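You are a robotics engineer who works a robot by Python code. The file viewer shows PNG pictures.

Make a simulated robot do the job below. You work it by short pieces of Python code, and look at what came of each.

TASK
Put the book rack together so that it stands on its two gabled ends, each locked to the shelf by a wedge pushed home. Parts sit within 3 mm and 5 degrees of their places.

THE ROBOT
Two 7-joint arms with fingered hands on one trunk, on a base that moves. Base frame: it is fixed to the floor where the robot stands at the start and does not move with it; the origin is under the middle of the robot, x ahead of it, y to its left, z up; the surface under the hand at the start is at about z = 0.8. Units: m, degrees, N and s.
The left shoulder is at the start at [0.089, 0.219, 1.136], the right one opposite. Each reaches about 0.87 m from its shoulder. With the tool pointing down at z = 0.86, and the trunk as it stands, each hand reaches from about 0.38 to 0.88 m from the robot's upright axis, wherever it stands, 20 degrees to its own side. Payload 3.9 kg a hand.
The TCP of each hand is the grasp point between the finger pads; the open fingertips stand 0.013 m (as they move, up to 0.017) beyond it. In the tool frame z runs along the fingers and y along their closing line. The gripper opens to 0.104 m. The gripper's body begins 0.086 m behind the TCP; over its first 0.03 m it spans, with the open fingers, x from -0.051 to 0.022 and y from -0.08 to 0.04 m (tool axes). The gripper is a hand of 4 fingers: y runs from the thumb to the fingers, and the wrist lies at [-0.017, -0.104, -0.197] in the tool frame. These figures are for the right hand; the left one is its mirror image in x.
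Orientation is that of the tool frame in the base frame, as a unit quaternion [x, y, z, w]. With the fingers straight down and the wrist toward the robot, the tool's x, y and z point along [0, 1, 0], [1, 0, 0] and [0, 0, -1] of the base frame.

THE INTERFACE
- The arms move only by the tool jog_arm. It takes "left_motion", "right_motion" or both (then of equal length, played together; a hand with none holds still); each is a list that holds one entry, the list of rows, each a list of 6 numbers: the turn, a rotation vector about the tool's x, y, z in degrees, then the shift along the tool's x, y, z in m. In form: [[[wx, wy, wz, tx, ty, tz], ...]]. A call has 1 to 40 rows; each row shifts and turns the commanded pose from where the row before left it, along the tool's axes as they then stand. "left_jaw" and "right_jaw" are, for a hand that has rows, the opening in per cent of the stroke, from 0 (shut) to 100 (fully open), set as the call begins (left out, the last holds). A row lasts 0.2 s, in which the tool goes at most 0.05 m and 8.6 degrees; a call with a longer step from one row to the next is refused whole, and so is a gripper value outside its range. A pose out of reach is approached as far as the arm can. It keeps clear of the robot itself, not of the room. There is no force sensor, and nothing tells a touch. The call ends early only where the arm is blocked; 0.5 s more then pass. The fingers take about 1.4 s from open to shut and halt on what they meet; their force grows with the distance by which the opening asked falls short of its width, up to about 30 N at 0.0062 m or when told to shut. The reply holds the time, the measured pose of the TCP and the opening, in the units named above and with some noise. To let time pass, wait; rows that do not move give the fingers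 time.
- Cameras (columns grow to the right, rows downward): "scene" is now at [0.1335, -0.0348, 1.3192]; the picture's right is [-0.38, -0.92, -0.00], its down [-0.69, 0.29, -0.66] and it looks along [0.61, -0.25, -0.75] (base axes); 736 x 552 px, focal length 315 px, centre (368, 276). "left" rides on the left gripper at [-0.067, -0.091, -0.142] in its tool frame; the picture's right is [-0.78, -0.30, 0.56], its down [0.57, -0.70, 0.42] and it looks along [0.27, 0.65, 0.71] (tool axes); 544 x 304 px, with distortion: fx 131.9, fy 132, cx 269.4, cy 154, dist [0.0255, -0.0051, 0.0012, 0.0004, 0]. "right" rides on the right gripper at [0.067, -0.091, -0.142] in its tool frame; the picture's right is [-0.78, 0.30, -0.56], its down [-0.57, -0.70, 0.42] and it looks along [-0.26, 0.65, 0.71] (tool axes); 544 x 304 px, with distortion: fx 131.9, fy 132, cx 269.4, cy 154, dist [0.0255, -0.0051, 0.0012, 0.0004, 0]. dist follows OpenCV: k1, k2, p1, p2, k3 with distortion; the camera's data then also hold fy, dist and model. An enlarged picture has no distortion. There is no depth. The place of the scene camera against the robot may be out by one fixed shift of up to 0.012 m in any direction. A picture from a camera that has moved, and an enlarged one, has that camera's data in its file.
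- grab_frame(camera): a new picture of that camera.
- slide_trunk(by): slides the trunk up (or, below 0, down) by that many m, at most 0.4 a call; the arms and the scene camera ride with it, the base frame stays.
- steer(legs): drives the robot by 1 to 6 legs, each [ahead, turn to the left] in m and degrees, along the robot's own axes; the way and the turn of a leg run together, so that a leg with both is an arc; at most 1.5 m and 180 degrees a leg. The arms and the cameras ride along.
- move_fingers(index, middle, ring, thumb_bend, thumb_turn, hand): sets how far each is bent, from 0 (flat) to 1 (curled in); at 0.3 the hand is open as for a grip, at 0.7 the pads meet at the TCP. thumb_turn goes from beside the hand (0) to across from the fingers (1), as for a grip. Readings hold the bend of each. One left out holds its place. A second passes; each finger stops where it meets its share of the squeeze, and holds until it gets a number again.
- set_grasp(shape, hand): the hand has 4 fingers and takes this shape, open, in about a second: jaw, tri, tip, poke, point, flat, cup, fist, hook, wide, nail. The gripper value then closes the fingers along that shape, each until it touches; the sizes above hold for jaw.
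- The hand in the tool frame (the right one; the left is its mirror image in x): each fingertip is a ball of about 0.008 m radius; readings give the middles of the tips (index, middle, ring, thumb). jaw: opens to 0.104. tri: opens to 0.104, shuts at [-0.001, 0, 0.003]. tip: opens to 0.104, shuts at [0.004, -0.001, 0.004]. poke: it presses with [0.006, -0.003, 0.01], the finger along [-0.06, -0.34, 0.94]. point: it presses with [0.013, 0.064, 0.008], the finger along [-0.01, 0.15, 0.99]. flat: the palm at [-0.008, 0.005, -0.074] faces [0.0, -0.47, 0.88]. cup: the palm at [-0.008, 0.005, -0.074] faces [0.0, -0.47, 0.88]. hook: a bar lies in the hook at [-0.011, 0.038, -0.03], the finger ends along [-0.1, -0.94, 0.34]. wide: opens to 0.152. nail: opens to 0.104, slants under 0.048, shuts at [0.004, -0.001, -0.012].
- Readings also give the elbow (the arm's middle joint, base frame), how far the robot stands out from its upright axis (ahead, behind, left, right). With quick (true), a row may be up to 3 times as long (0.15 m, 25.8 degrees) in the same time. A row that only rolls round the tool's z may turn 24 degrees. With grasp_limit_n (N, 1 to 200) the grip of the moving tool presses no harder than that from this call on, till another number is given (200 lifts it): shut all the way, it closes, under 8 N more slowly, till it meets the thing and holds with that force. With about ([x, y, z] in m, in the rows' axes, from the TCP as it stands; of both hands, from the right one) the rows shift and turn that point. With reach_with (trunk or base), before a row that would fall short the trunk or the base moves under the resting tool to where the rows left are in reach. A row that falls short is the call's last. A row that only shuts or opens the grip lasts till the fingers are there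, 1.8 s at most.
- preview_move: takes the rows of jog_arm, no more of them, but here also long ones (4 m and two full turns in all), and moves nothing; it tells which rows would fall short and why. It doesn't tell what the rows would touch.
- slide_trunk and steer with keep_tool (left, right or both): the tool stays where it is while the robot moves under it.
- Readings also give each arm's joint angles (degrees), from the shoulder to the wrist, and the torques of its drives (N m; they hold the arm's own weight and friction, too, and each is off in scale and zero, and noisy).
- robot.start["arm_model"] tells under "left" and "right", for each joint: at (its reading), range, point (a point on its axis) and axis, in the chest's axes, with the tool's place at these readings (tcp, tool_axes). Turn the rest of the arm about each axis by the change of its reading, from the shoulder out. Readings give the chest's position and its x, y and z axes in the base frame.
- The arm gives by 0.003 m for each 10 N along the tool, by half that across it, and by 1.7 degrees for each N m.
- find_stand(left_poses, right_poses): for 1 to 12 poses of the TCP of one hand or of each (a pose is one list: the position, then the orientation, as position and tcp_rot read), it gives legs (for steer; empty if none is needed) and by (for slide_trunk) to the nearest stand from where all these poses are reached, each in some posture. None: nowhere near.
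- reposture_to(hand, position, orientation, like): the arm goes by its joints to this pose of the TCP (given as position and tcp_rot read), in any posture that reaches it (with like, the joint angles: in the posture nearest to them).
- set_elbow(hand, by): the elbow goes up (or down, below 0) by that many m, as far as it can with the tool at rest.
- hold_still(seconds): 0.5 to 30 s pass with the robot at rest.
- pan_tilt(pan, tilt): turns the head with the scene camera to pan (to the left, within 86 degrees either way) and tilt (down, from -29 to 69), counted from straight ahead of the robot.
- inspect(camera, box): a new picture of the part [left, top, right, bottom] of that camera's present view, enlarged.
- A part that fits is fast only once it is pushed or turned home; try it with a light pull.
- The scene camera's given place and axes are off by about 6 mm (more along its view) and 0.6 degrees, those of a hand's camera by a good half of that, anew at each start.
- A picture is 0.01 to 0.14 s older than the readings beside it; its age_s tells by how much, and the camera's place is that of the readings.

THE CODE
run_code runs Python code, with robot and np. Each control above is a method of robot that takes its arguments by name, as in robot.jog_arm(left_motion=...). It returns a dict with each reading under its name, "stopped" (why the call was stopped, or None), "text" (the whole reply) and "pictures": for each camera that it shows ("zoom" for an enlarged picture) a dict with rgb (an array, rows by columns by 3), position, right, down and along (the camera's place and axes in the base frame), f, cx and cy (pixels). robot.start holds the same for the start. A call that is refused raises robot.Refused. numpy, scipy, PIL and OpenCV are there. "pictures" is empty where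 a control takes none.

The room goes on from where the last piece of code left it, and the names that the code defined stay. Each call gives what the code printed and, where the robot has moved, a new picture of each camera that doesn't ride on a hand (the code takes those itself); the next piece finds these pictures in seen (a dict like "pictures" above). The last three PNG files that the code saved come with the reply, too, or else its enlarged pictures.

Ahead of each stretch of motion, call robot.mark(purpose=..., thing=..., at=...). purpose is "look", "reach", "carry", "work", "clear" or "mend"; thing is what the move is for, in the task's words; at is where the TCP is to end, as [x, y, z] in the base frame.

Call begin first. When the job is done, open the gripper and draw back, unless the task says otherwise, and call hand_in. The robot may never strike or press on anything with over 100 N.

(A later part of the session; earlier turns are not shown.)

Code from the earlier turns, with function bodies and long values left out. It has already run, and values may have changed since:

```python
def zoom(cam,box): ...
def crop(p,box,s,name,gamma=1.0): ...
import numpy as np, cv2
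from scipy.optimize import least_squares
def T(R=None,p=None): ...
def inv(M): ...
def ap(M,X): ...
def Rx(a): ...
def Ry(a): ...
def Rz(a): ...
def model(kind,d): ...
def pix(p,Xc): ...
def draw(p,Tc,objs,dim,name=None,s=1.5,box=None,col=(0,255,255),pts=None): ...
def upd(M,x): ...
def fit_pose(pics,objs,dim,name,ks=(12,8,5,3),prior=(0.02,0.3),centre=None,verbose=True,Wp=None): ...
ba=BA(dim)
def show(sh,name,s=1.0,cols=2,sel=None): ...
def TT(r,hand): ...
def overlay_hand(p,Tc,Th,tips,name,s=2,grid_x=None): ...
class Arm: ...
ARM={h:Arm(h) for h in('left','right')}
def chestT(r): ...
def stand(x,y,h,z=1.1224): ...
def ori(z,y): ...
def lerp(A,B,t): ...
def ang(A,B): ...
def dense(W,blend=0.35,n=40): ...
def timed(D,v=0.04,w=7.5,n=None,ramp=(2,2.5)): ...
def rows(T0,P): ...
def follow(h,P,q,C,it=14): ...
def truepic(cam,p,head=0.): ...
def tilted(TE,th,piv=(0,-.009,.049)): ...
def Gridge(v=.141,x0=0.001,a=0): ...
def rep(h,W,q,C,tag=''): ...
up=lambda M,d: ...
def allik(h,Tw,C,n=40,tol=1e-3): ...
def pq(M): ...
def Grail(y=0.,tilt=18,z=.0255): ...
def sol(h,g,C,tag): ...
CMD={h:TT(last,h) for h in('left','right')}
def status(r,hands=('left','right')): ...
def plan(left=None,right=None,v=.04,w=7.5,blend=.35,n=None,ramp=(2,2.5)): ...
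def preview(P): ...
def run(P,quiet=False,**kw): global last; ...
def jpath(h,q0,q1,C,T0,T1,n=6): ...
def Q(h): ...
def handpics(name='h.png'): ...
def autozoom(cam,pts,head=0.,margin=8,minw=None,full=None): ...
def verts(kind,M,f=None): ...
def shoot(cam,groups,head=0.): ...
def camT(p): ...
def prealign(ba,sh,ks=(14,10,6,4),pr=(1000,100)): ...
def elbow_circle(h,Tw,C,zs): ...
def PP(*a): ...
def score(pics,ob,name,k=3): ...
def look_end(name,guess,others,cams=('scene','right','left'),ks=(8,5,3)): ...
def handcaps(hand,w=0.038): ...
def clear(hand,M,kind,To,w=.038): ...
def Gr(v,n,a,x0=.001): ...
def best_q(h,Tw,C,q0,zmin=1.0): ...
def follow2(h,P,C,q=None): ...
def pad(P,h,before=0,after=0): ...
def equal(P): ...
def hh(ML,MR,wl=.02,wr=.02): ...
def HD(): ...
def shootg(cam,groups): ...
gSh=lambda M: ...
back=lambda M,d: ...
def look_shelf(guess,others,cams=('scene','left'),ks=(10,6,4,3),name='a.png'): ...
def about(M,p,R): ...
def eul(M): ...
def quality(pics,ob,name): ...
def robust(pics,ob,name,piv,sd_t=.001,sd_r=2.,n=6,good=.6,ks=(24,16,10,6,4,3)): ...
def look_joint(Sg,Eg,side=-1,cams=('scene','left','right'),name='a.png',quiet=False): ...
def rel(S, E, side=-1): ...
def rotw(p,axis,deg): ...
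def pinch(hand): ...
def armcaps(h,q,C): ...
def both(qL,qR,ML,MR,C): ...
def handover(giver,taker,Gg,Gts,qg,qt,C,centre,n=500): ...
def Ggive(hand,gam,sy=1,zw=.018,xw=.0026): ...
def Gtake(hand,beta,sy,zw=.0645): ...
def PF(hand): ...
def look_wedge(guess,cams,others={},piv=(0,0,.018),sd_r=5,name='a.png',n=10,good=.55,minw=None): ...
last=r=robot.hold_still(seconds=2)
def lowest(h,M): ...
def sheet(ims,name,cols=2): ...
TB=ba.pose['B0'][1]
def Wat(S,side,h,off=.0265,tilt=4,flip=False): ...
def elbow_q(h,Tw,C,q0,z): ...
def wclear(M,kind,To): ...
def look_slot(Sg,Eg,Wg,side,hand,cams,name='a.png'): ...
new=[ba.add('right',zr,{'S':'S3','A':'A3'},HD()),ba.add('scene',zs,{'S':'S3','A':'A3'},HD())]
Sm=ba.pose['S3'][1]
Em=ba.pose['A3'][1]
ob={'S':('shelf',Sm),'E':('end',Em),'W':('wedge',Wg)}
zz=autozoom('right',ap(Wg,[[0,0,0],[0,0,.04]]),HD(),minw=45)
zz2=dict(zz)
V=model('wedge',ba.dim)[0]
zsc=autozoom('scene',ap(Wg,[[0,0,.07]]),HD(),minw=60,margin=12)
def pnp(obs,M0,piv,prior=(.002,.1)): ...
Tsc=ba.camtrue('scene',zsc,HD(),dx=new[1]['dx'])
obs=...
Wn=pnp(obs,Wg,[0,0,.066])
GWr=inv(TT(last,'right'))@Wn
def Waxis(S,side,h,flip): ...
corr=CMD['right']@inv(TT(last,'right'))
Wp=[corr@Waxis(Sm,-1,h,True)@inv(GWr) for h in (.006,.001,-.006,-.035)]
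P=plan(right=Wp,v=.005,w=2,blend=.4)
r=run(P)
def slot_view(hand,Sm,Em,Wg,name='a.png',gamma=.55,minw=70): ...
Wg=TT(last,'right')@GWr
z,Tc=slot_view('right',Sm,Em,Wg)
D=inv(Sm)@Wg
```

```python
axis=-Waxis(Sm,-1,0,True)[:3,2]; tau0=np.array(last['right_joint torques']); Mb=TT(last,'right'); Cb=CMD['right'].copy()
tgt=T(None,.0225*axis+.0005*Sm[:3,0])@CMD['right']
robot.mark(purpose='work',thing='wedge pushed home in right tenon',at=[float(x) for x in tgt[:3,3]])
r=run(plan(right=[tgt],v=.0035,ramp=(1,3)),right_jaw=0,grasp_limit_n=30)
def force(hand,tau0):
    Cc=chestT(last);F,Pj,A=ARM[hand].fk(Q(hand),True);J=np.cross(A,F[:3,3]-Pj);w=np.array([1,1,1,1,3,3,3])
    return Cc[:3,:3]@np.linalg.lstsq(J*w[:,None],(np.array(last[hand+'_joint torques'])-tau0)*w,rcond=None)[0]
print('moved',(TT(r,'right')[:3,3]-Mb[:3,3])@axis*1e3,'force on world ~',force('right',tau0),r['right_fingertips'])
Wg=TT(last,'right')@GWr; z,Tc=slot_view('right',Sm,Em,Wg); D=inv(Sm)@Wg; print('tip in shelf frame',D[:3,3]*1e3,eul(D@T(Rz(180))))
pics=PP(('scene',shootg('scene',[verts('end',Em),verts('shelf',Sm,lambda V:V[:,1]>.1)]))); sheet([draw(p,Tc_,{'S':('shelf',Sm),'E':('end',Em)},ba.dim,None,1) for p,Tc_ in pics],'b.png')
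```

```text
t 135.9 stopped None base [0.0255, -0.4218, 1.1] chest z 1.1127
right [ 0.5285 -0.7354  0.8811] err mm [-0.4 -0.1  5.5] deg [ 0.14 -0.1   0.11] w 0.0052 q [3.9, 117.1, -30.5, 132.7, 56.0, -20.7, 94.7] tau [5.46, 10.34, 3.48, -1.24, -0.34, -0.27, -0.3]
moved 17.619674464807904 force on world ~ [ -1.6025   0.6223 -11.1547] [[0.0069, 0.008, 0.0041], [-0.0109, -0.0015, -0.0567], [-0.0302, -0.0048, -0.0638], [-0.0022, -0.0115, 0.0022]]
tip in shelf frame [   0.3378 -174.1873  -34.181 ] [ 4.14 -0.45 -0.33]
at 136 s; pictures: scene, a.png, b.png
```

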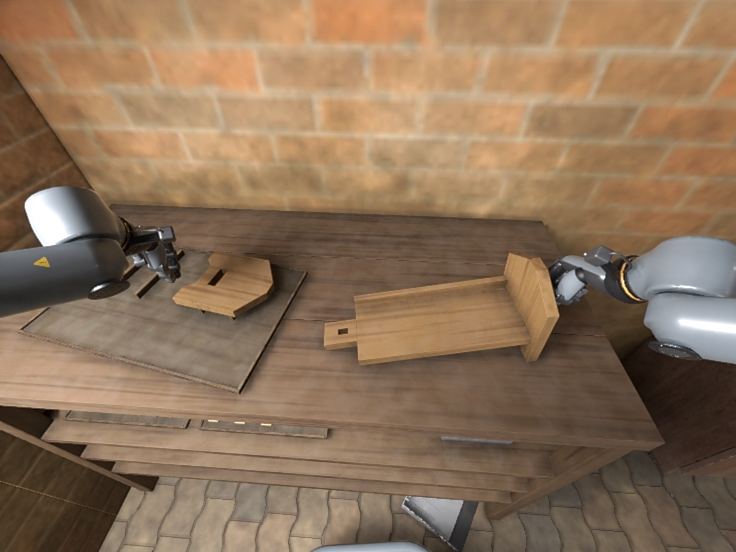

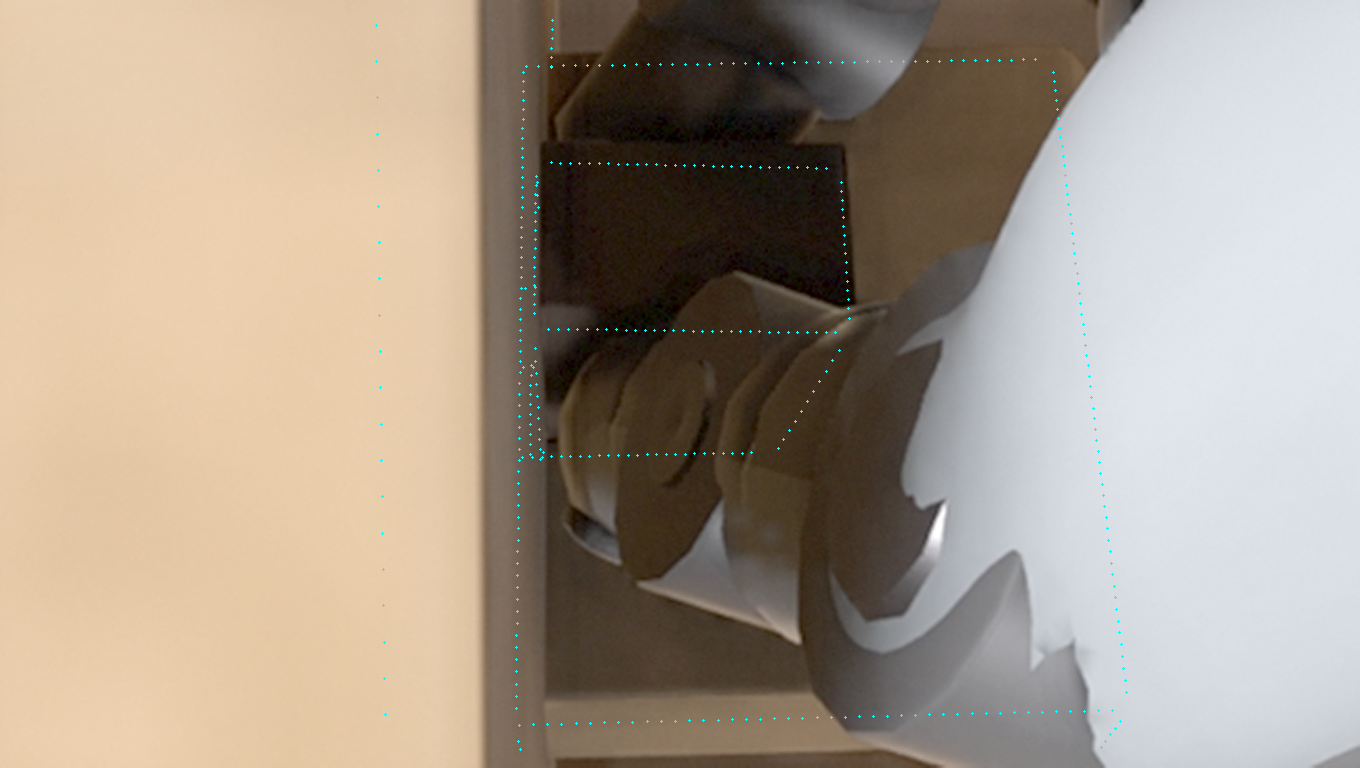

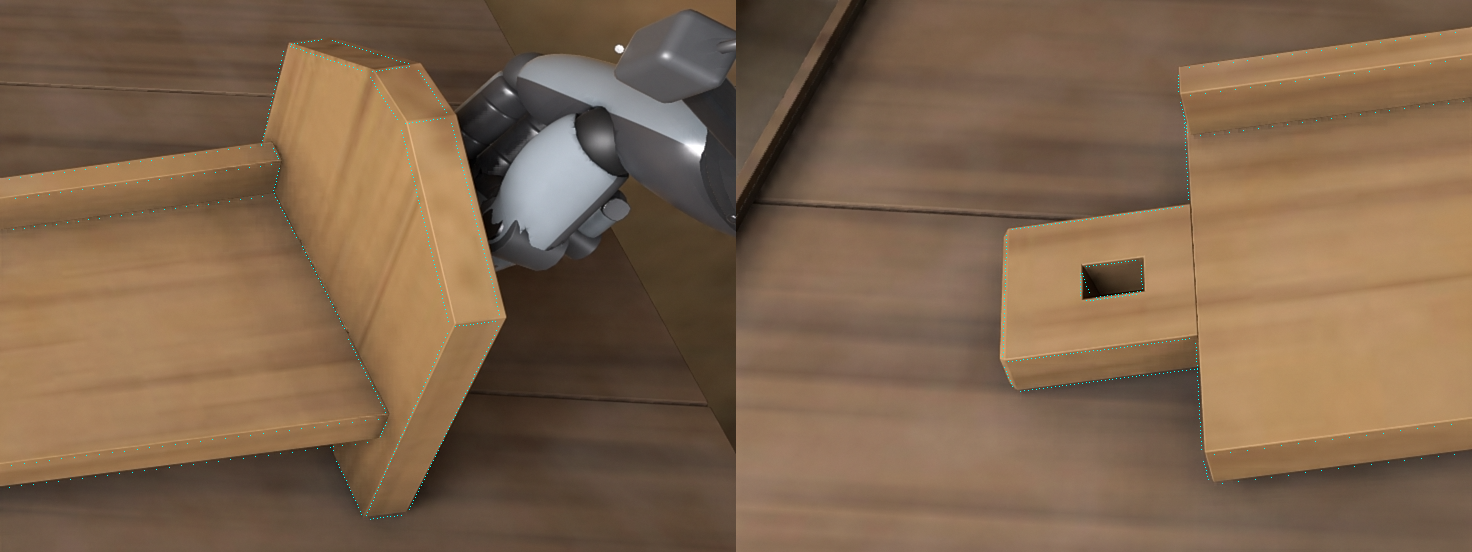

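```python
print('hand-end clearance',clear('right',TT(last,'right'),'end',Em,.006), ap(inv(Em)@TT(last,'right'),[.067,-.091,-.142]))
def rack_wedge(hand,z=None):
    pics=PP((hand,shootg(hand,[verts('end',Em),verts('shelf',Sm,lambda V:abs(V[:,1])<.16)])),('scene',shootg('scene',[verts('end',Em),verts('shelf',Sm,lambda V:V[:,1]>.1)])))
    ob={'S':('shelf',Sm),'E':('end',Em)}
    S=fit_pose(pics,ob,ba.dim,'S',ks=(8,5,3)); E=fit_pose(pics,ob,ba.dim,'E',ks=(8,5,3)); return S,E
Sm,Em=rack_wedge('right'); rel(Sm,Em)
z1,Tc1=slot_view('right',Sm,Em,TT(last,'right')@GWr,'b.png',gamma=.45)
M1=TT(last,'right')
tgt=T(None,.0045*axis)@CMD['right']
r=run({'right':[lerp(CMD['right'],tgt,t) for t in (.4,.8,1,1)]})
print('moved',(TT(r,'right')[:3,3]-M1[:3,3])@axis*1e3,'force on world ~',force('right',tau0),r['right_fingertips'])
Sm,Em=rack_wedge('right'); rel(Sm,Em)
Wg=TT(last,'right')@GWr; z2,Tc2=slot_view('right',Sm,Em,Wg,gamma=.45); D=inv(Sm)@Wg; print('tip in shelf frame',D[:3,3]*1e3,eul(D@T(Rz(180))))
```

```text
hand-end clearance 0.002572550879954647 [0.0697 0.0193 0.2438]
S n 714 med 0.22 in 0.98 sd mm [0.04 0.06 0.07] deg [0.04 0.06 0.03] moved [ 1.3 -0.7 -0.2] [-0.1 -0.3  0.1]
E n 289 med 0.35 in 0.94 sd mm [0.1  0.12 0.09] deg [0.06 0.07 0.08] moved [-1.5  1.3 -0.7] [-1.   0.1  0.2]
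tip mm [  0.14 -52.46   0.35] axis at mid mortise [0.21 0.   0.14] shelf vs end pitch,roll,yaw [-0.23 -0.4  -0.07] | end [-7.04 -0.21  2.54] feet [-0.19 -0.34] shelf [-7.27 -0.62  2.49] shoulder gap [0.61 0.46]
t 136.9 stopped None base [0.0255, -0.4218, 1.1] chest z 1.1137
right [ 0.5298 -0.7335  0.8808] err mm [0.9 2.1 9.7] deg [ 0.28 -0.3   0.13] w 0.0057 q [3.8, 116.5, -30.6, 132.4, 55.2, -20.7, 94.9] tau [2.21, 9.08, 1.74, 0.92, -0.02, -0.74, -0.44]
moved 0.20128184178477507 force on world ~ [ -4.2461   2.2781 -16.7431] [[0.0069, 0.0078, 0.0028], [-0.0109, -0.0015, -0.0567], [-0.0302, -0.0048, -0.0638], [-0.0007, -0.012, 0.0024]]
S n 728 med 0.24 in 0.96 sd mm [0.04 0.05 0.08] deg [0.04 0.07 0.03] moved [-0.2 -0.1  0.1] [0.1 0.2 0. ]
E n 296 med 0.27 in 0.98 sd mm [0.09 0.09 0.09] deg [0.05 0.08 0.06] moved [ 0.1 -0.3  0.3] [ 0.1 -0.   0. ]
tip mm [  0.23 -52.76  -0.12] axis at mid mortise [ 0.29  0.   -0.19] shelf vs end pitch,roll,yaw [-0.07 -0.2  -0.07] | end [-7.13 -0.2   2.57] feet [ 0.05 -0.07] shelf [-7.2  -0.41  2.52] shoulder gap [0.31 0.17]
tip in shelf frame [   0.423  -171.4255  -34.1442] [ 4.28 -0.6  -0.44]
at 137 s; pictures: scene, b.png, a.png
```

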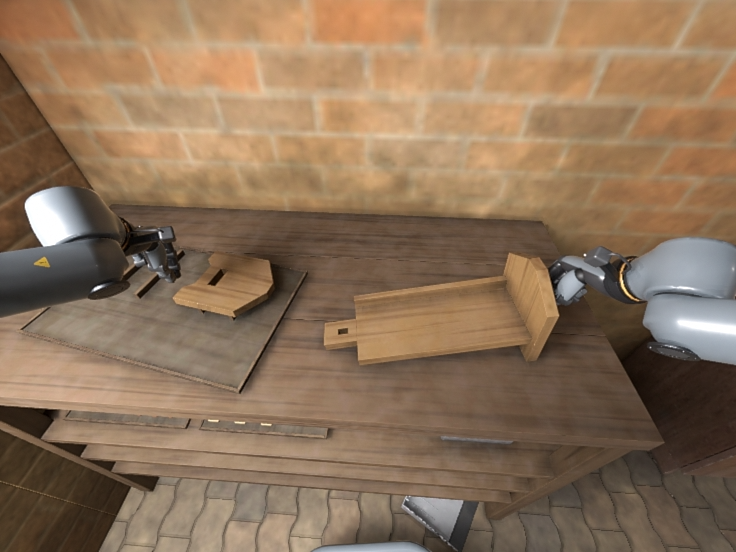

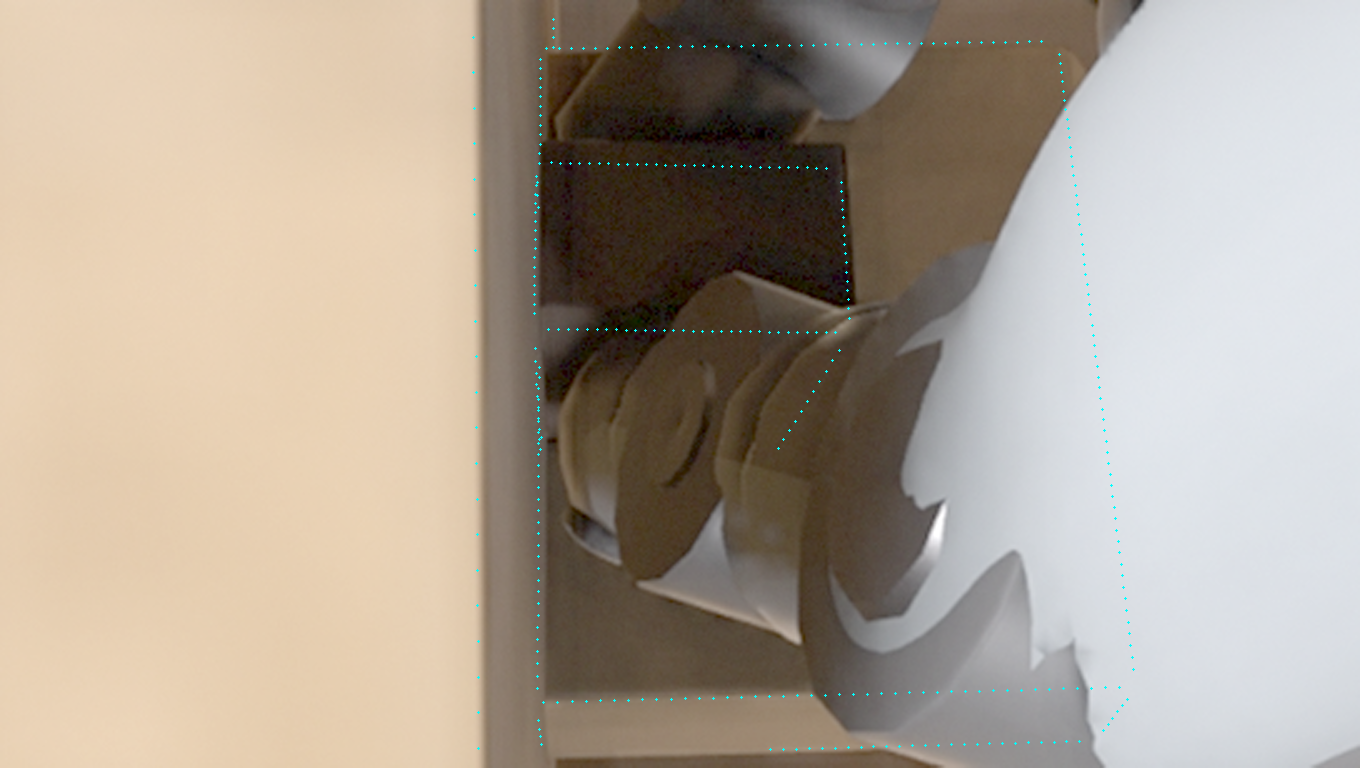

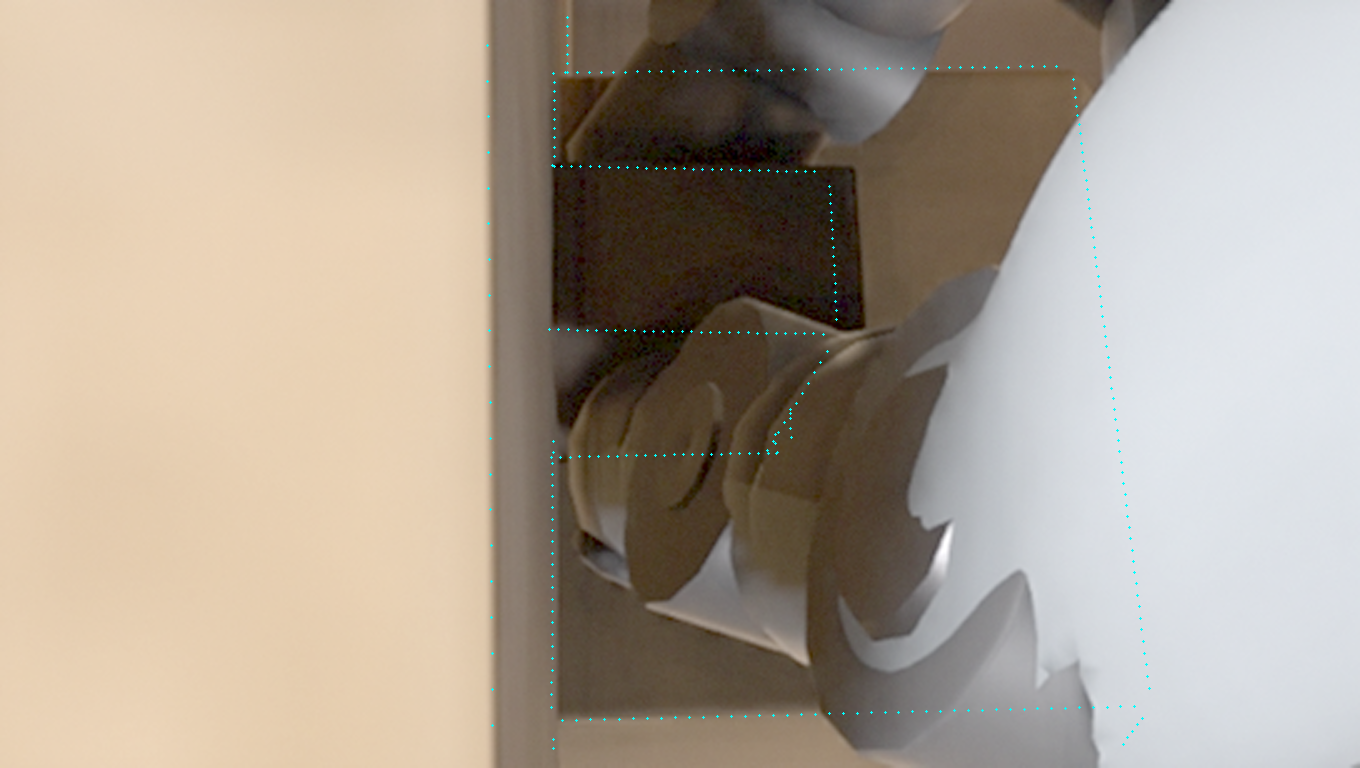

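```python
M1=TT(last,'right'); C1=CMD['right'].copy()
tgt=T(None,-.0125*axis)@CMD['right']
robot.mark(purpose='work',thing='wedge, light pull to try it',at=[float(x) for x in tgt[:3,3]])
r=run({'right':[lerp(CMD['right'],tgt,t) for t in (.35,.7,.9,1,1)]})
print('moved',(TT(r,'right')[:3,3]-M1[:3,3])@axis*1e3,'force on world ~',force('right',tau0),r['right_fingertips'])
Sm2,Em2=rack_wedge('right'); rel(Sm2,Em2)
Wg=TT(last,'right')@GWr; z3,Tc3=slot_view('right',Sm2,Em2,Wg,gamma=.45); D=inv(Sm2)@Wg; print('tip in shelf frame',D[:3,3]*1e3,eul(D@T(Rz(180))))
```

```text
t 138.0 stopped None base [0.0255, -0.4218, 1.1] chest z 1.1137
right [ 0.5293 -0.7349  0.8815] err mm [ 0.5 -0.  -2.1] deg [ 0.23  0.42 -0.04] w 0.0053 q [4.1, 117.5, -30.2, 133.1, 57.2, -21.2, 94.2] tau [15.09, 10.98, 7.67, -1.2, -1.25, 1.16, 0.33]
moved -0.6237716235899649 force on world ~ [-2.8942  1.5785  5.8896] [[0.0069, 0.0078, 0.0028], [-0.0109, -0.0015, -0.0567], [-0.0302, -0.0048, -0.0638], [-0.0022, -0.0119, 0.0016]]
S n 725 med 0.29 in 0.96 sd mm [0.04 0.05 0.07] deg [0.04 0.06 0.03] moved [0.1 0.2 0.2] [-0.  -0.2  0. ]
E n 291 med 0.39 in 0.95 sd mm [0.1  0.1  0.09] deg [0.06 0.08 0.06] moved [-0.1 -0.  -0.1] [-0.1 -0.1  0.1]
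tip mm [  0.16 -52.65   0.33] axis at mid mortise [0.3  0.   0.15] shelf vs end pitch,roll,yaw [-0.19 -0.55 -0.16] | end [-7.05 -0.07  2.66] feet [-0.28 -0.03] shelf [-7.22 -0.63  2.53] shoulder gap [0.51 0.19]
tip in shelf frame [  -1.2462 -173.0422  -33.83  ] [ 4.28  0.35 -0.55]
at 138 s; pictures: scene, a.png
```

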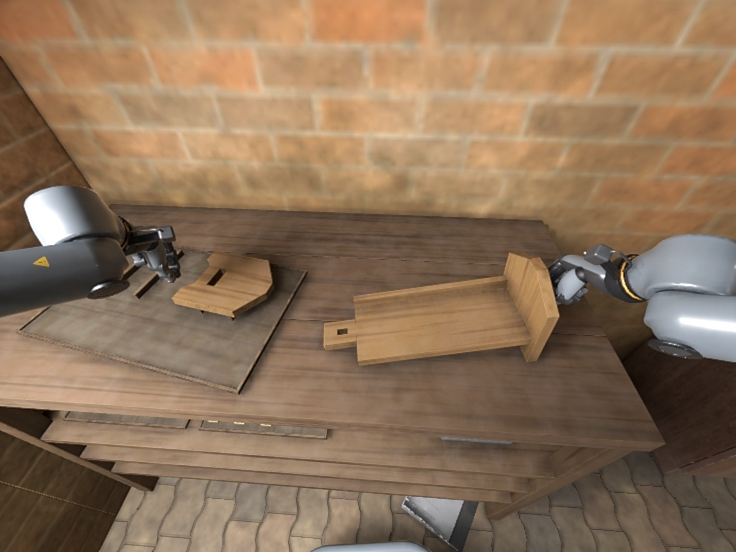

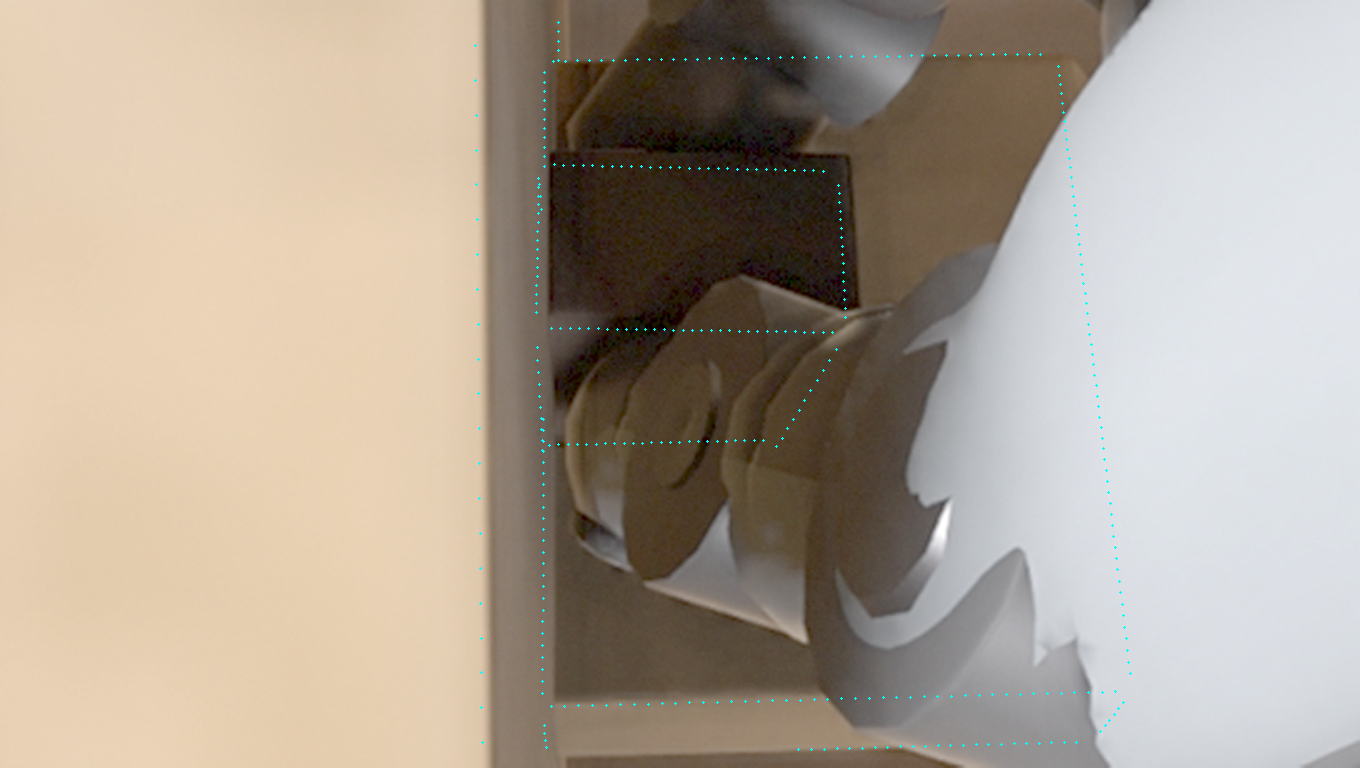

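```python
Sm,Em=Sm2,Em2; Cc=chestT(last)
def Gr(v,n,a,x0=.001,psi=0): return T(Ry(-psi)@ori([0,0,-1],[0,-1,0])@Rx(-a),[x0,n,v])
print(Gr(.143,0,0,psi=15)[:3,2])
TBt=tilted(TB,19.1)
for psi in (0,12,20):
    for g in (TBt@Gr(.143,.0005,1,psi=psi),TBt@Gr(.2,.012,8,x0=-.015*psi/15,psi=psi)):
        for ez in (1.0,1.05): print(psi,ez,np.round(elbow_q('right',g,Cc,np.array([60,12,-55,76,60,-66,155.]),ez)))
```

```text
[ 0.2588  0.     -0.9659]
0 1.0 [ 63.  13. -60.  81.  62. -64. 178.]
0 1.05 [ 73.  19. -72.  82.  73. -54. 183.]
0 1.0 [ 61.  18. -54.  90.  62. -79. 180.]
0 1.05 [ 71.  25. -65.  91.  72. -69. 184.]
12 1.0 [ 64.  14. -66.  85.  50. -63. 198.]
12 1.05 [ 74.  19. -77.  86.  58. -54. 205.]
12 1.0 [ 62.  18. -60.  96.  52. -78. 198.]
12 1.05 [ 71.  25. -69.  98.  61. -70. 204.]
20 1.0 [ 64.  13. -69.  86.  42. -65. 210.]
20 1.05 [ 74.  17. -80.  87.  50. -57. 218.]
20 1.0 [ 62.  17. -63.  99.  46. -80. 210.]
20 1.05 [ 72.  23. -72. 100.  54. -72. 217.]
at 138 s; pictures: none, as the robot has not moved
```

```python
for psi in (-10,-15,-20):
    for g in (TBt@Gr(.143,.0005,1,psi=psi),TBt@Gr(.143,.0005,1,psi=psi)@T(Rx(-8),[0,-.008,-.06])):
        for ez in (1.0,1.06): print(psi,ez,np.round(elbow_q('right',g,Cc,np.array([60,12,-55,76,60,-66,155.]),ez)))
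psi=-15
gB=TBt@Gr(.143,.0005,1,x0=.003,psi=psi); preR=gB@T(Rx(-8),[0,-.008,-.06]); print(preR[:3,3])
print('tips',ap(inv(TBt)@gB,[[.008,.017,.004],[-.011,.018,.003],[-.031,.017,0],[0,-.01,.002]])*1e3)
r1=T(None,[0,-.03,.03])@CMD['right']; r2=T(None,[0,-.035,.135])@CMD['right']
q2,_=ARM['right'].ik(inv(Cc)@r2,Q('right'),centre=0); q3=elbow_q('right',up(preR,.05),Cc,np.array([60,12,-55,76,60,-66,155.]),1.06)
W=[r1,r2]+[up(w,.05*np.sin(np.pi*(i+1)/5)) for i,w in enumerate(jpath('right',q2,q3,Cc,r2,up(preR,.05),5))]+[preR]
P=plan(right=W,blend=.6,v=.04,ramp=(3,3))
print(np.round([p[:3,3] for p in P['right']][::2],2).tolist())
print([round(1e3*min(clear('right',b,'end',Em,.024),clear('right',b,'shelf',Sm,.024),clear('right',b,'end',TB,.024))) for b in P['right']])
pv=preview({'right':P['right']+[gB]})
```

```text
-10 1.0 [ 63.  10. -53.  73.  71. -69. 161.]
-10 1.06 [ 75.  18. -71.  74.  88. -56. 164.]
-10 1.0 [ 62.  14. -47.  81.  68. -84. 163.]
-10 1.06 [ 73.  23. -63.  82.  84. -71. 167.]
-15 1.0 [ 63.   7. -49.  68.  73. -73. 153.]
-15 1.06 [ 76.  16. -68.  69.  93. -60. 155.]
-15 1.0 [ 62.  11. -43.  75.  68. -87. 155.]
-15 1.06 [ 73.  21. -61.  76.  87. -74. 158.]
-20 1.0 [ 64.   3. -43.  61.  72. -78. 144.]
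-20 1.06 [ 76.  13. -66.  62.  98. -64. 146.]
-20 1.0 [ 63.   5. -36.  67.  66. -92. 146.]
-20 1.06 [ 74.  18. -58.  69.  90. -78. 149.]
[ 0.6276 -0.2454  0.8893]
tips [[  9.7691 -16.5672 137.3529]
 [ -8.3202 -17.5496 143.2531]
 [-26.8669 -16.4974 151.31  ]
 [  2.4373  10.4636 140.8999]]
[[0.53, -0.74, 0.89], [0.53, -0.77, 0.93], [0.54, -0.76, 1.01], [0.57, -0.74, 1.04], [0.61, -0.71, 1.05], [0.63, -0.69, 1.05], [0.66, -0.63, 1.04], [0.67, -0.6, 1.04], [0.69, -0.53, 1.02], [0.69, -0.48, 1.01], [0.68, -0.4, 0.99], [0.66, -0.33, 0.97], [0.63, -0.26, 0.94], [0.63, -0.25, 0.9]]
[0, 7, 34, 41, 43, 43, 49, 48, 60, 71, 71, 57, 53, 57, 57, 59, 69, 85, 86, 69, 67, 46, 39, 45, 65, 46, 28, 21]
{'right': 29} every row is in reach
right fingertips at the last pose, as now bent (base frame): [[0.63, -0.19, 0.854], [0.614, -0.243, 0.884], [0.595, -0.248, 0.891], [0.623, -0.184, 0.873]]
at 138 s; pictures: scene
```

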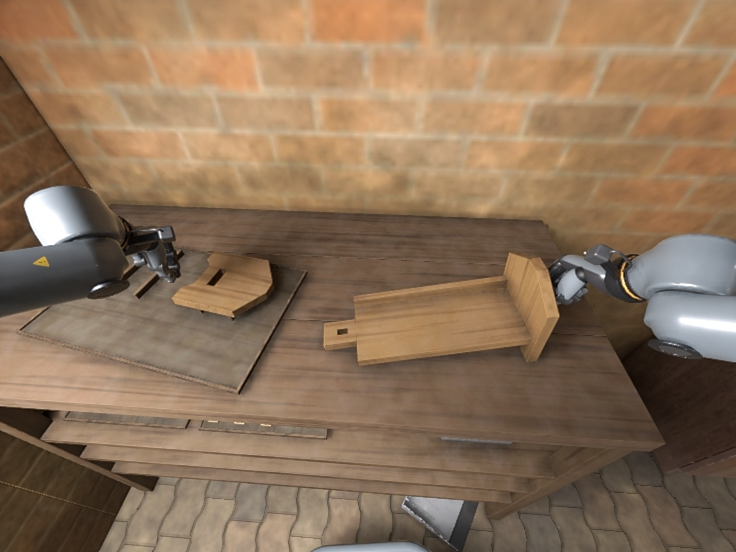

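```python
robot.mark(purpose='clear',thing='wedge',at=[float(x) for x in r1[:3,3]])
Wseat=TT(last,'right')@GWr
r=run({'right':[T(None,[0,-.0008,-.002])@CMD['right']]},right_jaw=20,grasp_limit_n=200,quiet=True)
r1=T(None,[0,-.04,.035])@CMD['right']
r=run(plan(right=[r1],v=.02))
z=autozoom('right',np.r_[verts('wedge',Wseat),verts('shelf',Sm,lambda V:V[:,1]<-.16)],HD(),margin=4); z['rgb']=((z['rgb']/255.)**.5*255).astype(np.uint8)
pics=PP(('right',[z])); ob={'S':('shelf',Sm),'E':('end',Em),'W':('wedge',Waxis(Sm,-1,-.051,True))}
draw(z,pics[0][1],ob,ba.dim,'a.png',2.5); crop(z,[0,0,544,z['rgb'].shape[0]],2.5,'b.png')
```

```text
t 140.3 stopped None base [0.0255, -0.4218, 1.1] chest z 1.1132
right [ 0.5301 -0.7737  0.9156] err mm [ 1.3  2.  -1. ] deg [0.32 0.45 0.14] w 0.0236 q [3.3, 130.3, -27.9, 130.7, 86.6, -12.2, 73.4] tau [11.28, 10.5, 5.99, -4.9, -0.82, 0.52, 0.09]
at 140 s; pictures: scene, a.png, b.png
```

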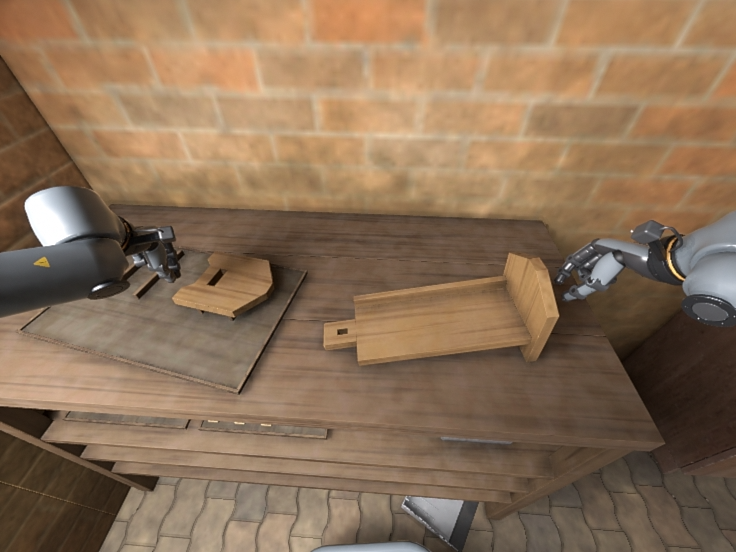

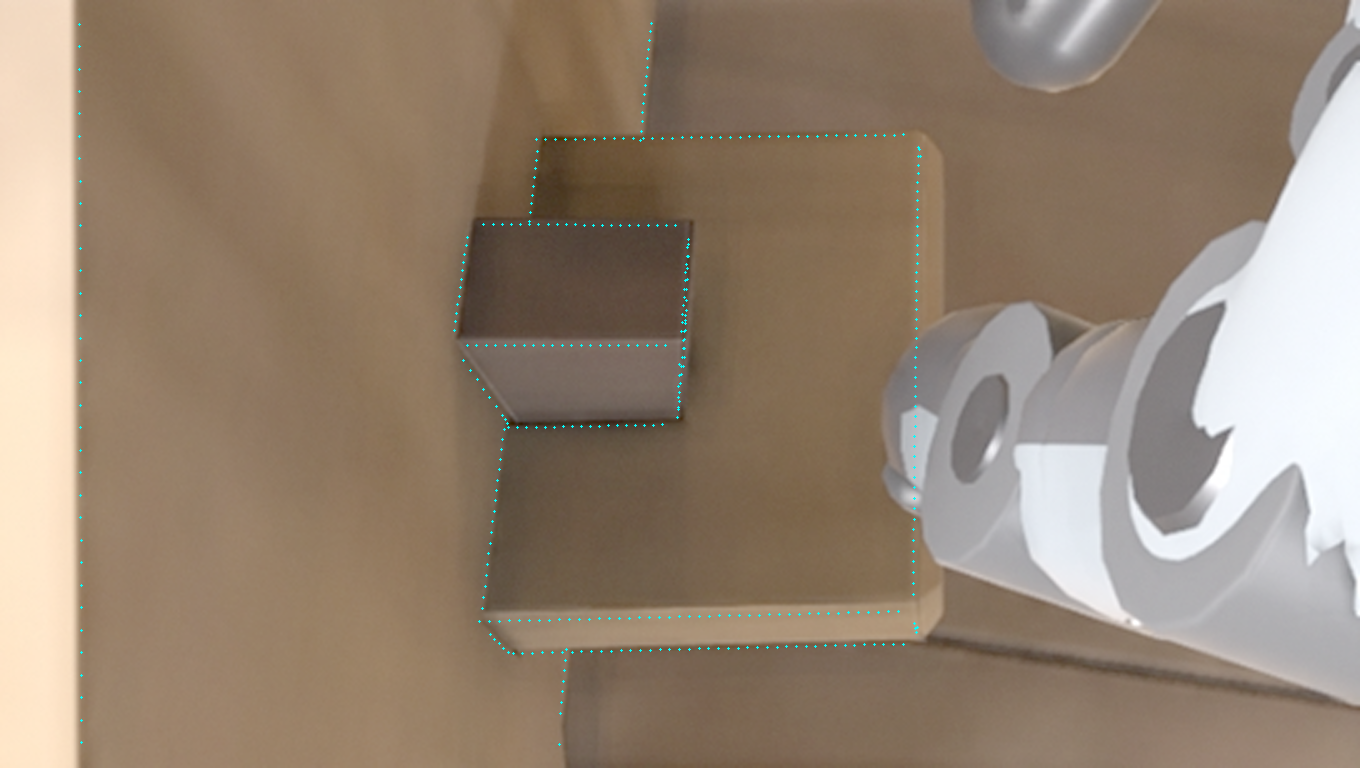

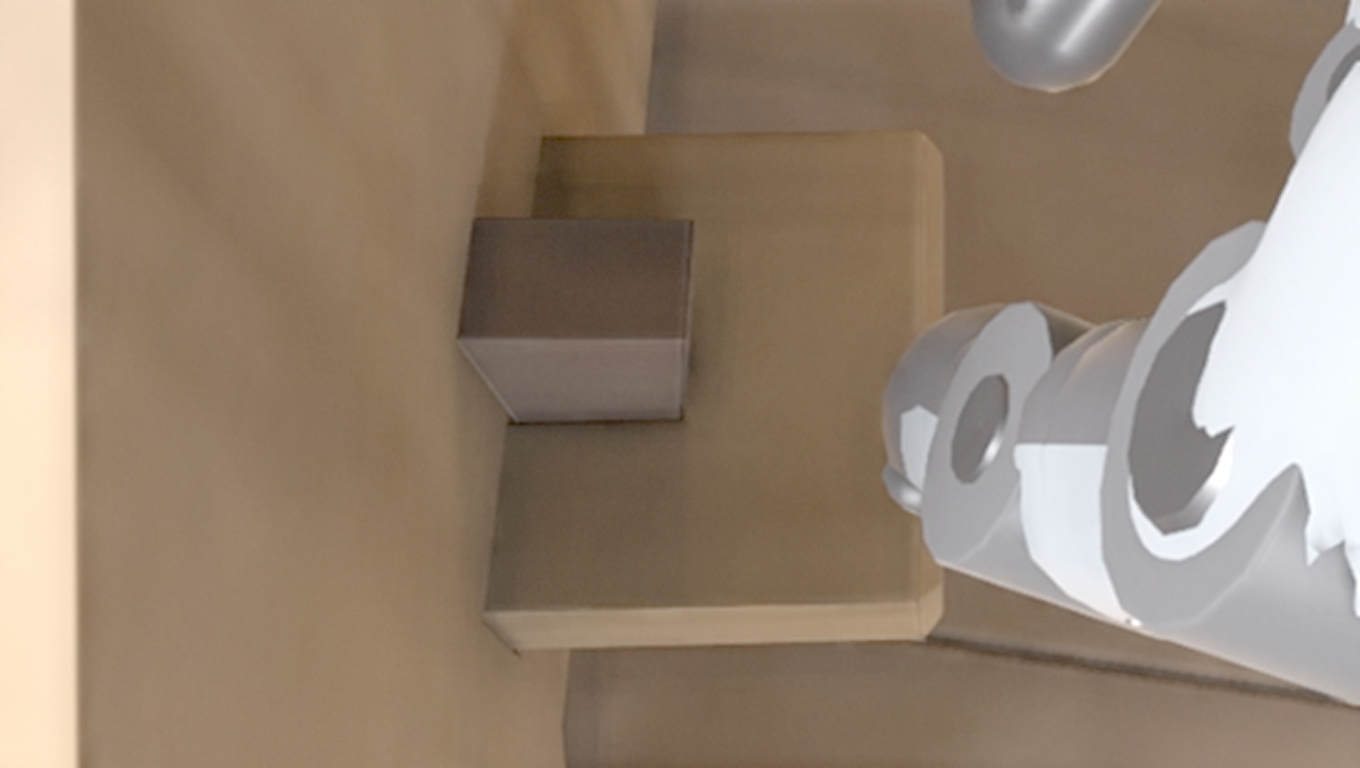

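```python
import inspect as _i
from PIL import Image
p=robot.grab_frame(camera='scene')['pictures']['scene']
Image.fromarray(p['rgb']).resize((1472,1104),Image.LANCZOS).save('s.png')
```

```text
at 140 s; pictures: s.png
```

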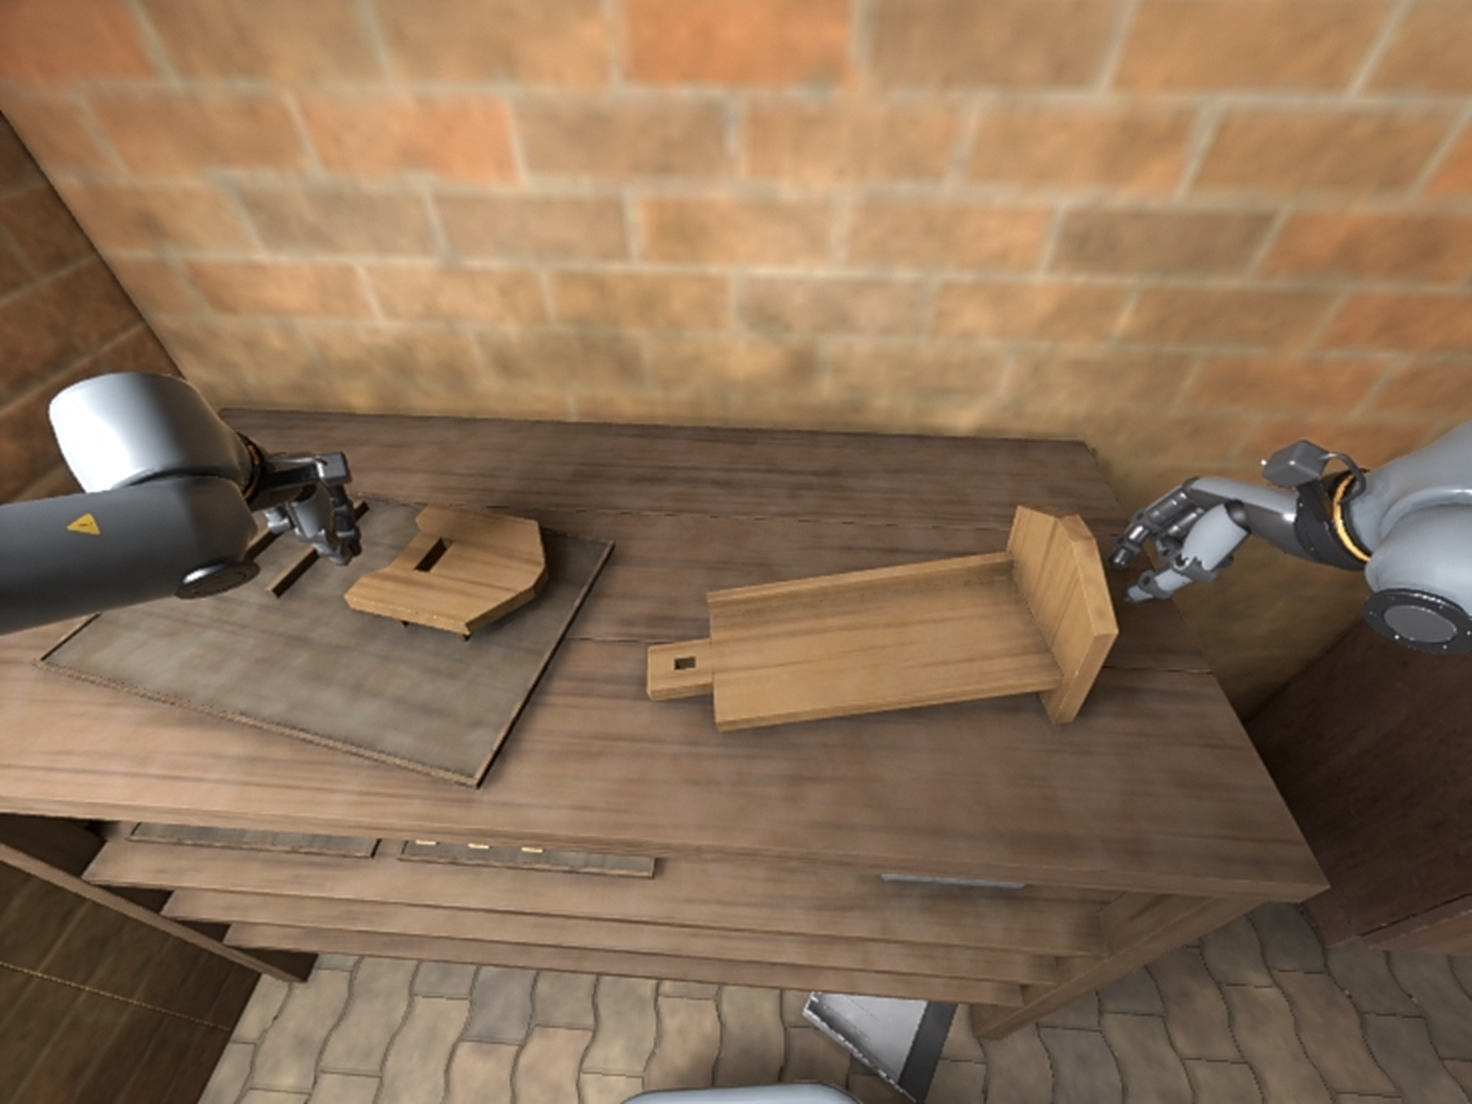

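```python
z=zoom('scene',[180,385,340,465]); Image.fromarray(z['rgb']).resize((1472,int(1472*z['rgb'].shape[0]/z['rgb'].shape[1])),Image.LANCZOS).save('a.png')
z2=zoom('scene',[40,380,200,460]); Image.fromarray(z2['rgb']).resize((1472,int(1472*z2['rgb'].shape[0]/z2['rgb'].shape[1])),Image.LANCZOS).save('b.png')
print(z['rgb'].shape,z['position'],z['f'])
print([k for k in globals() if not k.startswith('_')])
```

```text
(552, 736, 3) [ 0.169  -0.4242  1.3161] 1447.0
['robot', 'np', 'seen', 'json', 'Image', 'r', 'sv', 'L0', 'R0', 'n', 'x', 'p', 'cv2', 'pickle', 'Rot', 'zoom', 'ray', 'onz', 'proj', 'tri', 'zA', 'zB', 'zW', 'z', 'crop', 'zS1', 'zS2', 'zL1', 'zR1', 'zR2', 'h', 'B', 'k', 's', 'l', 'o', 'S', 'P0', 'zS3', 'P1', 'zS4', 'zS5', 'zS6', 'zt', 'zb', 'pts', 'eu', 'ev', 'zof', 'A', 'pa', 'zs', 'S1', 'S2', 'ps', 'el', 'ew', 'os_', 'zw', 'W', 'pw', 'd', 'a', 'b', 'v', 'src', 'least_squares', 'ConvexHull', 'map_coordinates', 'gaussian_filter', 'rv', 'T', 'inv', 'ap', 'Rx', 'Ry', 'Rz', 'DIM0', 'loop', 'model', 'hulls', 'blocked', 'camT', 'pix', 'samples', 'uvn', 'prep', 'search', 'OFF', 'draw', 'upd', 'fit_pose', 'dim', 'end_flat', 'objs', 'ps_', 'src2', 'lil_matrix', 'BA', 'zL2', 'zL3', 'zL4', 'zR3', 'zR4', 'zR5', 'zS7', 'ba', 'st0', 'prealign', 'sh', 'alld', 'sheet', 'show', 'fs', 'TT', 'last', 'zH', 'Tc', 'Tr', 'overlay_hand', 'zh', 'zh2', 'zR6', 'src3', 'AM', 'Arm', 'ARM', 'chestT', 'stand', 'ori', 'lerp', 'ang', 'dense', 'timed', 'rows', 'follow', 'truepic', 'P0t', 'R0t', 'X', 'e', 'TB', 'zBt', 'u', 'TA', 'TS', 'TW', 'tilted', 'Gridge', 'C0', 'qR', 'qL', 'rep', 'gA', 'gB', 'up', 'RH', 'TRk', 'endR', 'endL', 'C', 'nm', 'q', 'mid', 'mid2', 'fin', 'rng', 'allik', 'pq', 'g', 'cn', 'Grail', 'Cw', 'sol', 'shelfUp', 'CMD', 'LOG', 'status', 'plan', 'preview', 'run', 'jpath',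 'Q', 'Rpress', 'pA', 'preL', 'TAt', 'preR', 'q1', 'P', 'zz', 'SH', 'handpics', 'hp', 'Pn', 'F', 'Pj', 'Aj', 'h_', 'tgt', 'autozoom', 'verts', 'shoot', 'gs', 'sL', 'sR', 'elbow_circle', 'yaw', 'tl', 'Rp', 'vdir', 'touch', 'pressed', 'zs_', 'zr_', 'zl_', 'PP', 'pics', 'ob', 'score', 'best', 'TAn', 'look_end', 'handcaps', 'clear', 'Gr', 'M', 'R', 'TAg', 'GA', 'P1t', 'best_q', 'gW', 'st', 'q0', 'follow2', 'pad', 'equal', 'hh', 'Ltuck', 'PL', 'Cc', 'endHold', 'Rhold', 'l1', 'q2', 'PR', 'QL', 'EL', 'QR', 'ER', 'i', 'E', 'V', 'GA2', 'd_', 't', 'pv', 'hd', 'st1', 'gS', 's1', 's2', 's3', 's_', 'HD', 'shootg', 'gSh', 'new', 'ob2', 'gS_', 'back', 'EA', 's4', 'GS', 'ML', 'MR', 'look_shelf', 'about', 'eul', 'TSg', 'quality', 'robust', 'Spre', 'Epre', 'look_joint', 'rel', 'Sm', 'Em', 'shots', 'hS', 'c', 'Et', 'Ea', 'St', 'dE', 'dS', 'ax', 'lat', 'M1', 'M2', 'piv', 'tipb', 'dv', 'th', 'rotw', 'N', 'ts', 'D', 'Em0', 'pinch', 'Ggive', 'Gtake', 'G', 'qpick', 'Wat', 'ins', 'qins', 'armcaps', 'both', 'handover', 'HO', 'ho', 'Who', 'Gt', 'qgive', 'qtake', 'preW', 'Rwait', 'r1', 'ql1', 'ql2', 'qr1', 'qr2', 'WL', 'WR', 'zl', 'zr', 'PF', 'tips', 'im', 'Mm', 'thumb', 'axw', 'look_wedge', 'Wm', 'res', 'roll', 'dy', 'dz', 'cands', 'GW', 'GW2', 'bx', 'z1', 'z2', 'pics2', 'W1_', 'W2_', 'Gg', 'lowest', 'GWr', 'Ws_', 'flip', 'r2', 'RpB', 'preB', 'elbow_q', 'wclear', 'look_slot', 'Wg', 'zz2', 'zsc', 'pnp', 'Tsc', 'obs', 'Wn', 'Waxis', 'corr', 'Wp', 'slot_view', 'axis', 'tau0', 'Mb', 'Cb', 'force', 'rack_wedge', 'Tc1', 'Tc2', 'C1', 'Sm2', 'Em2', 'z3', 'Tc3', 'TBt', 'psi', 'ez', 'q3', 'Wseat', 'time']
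at 140 s; pictures: a.png, b.png
```

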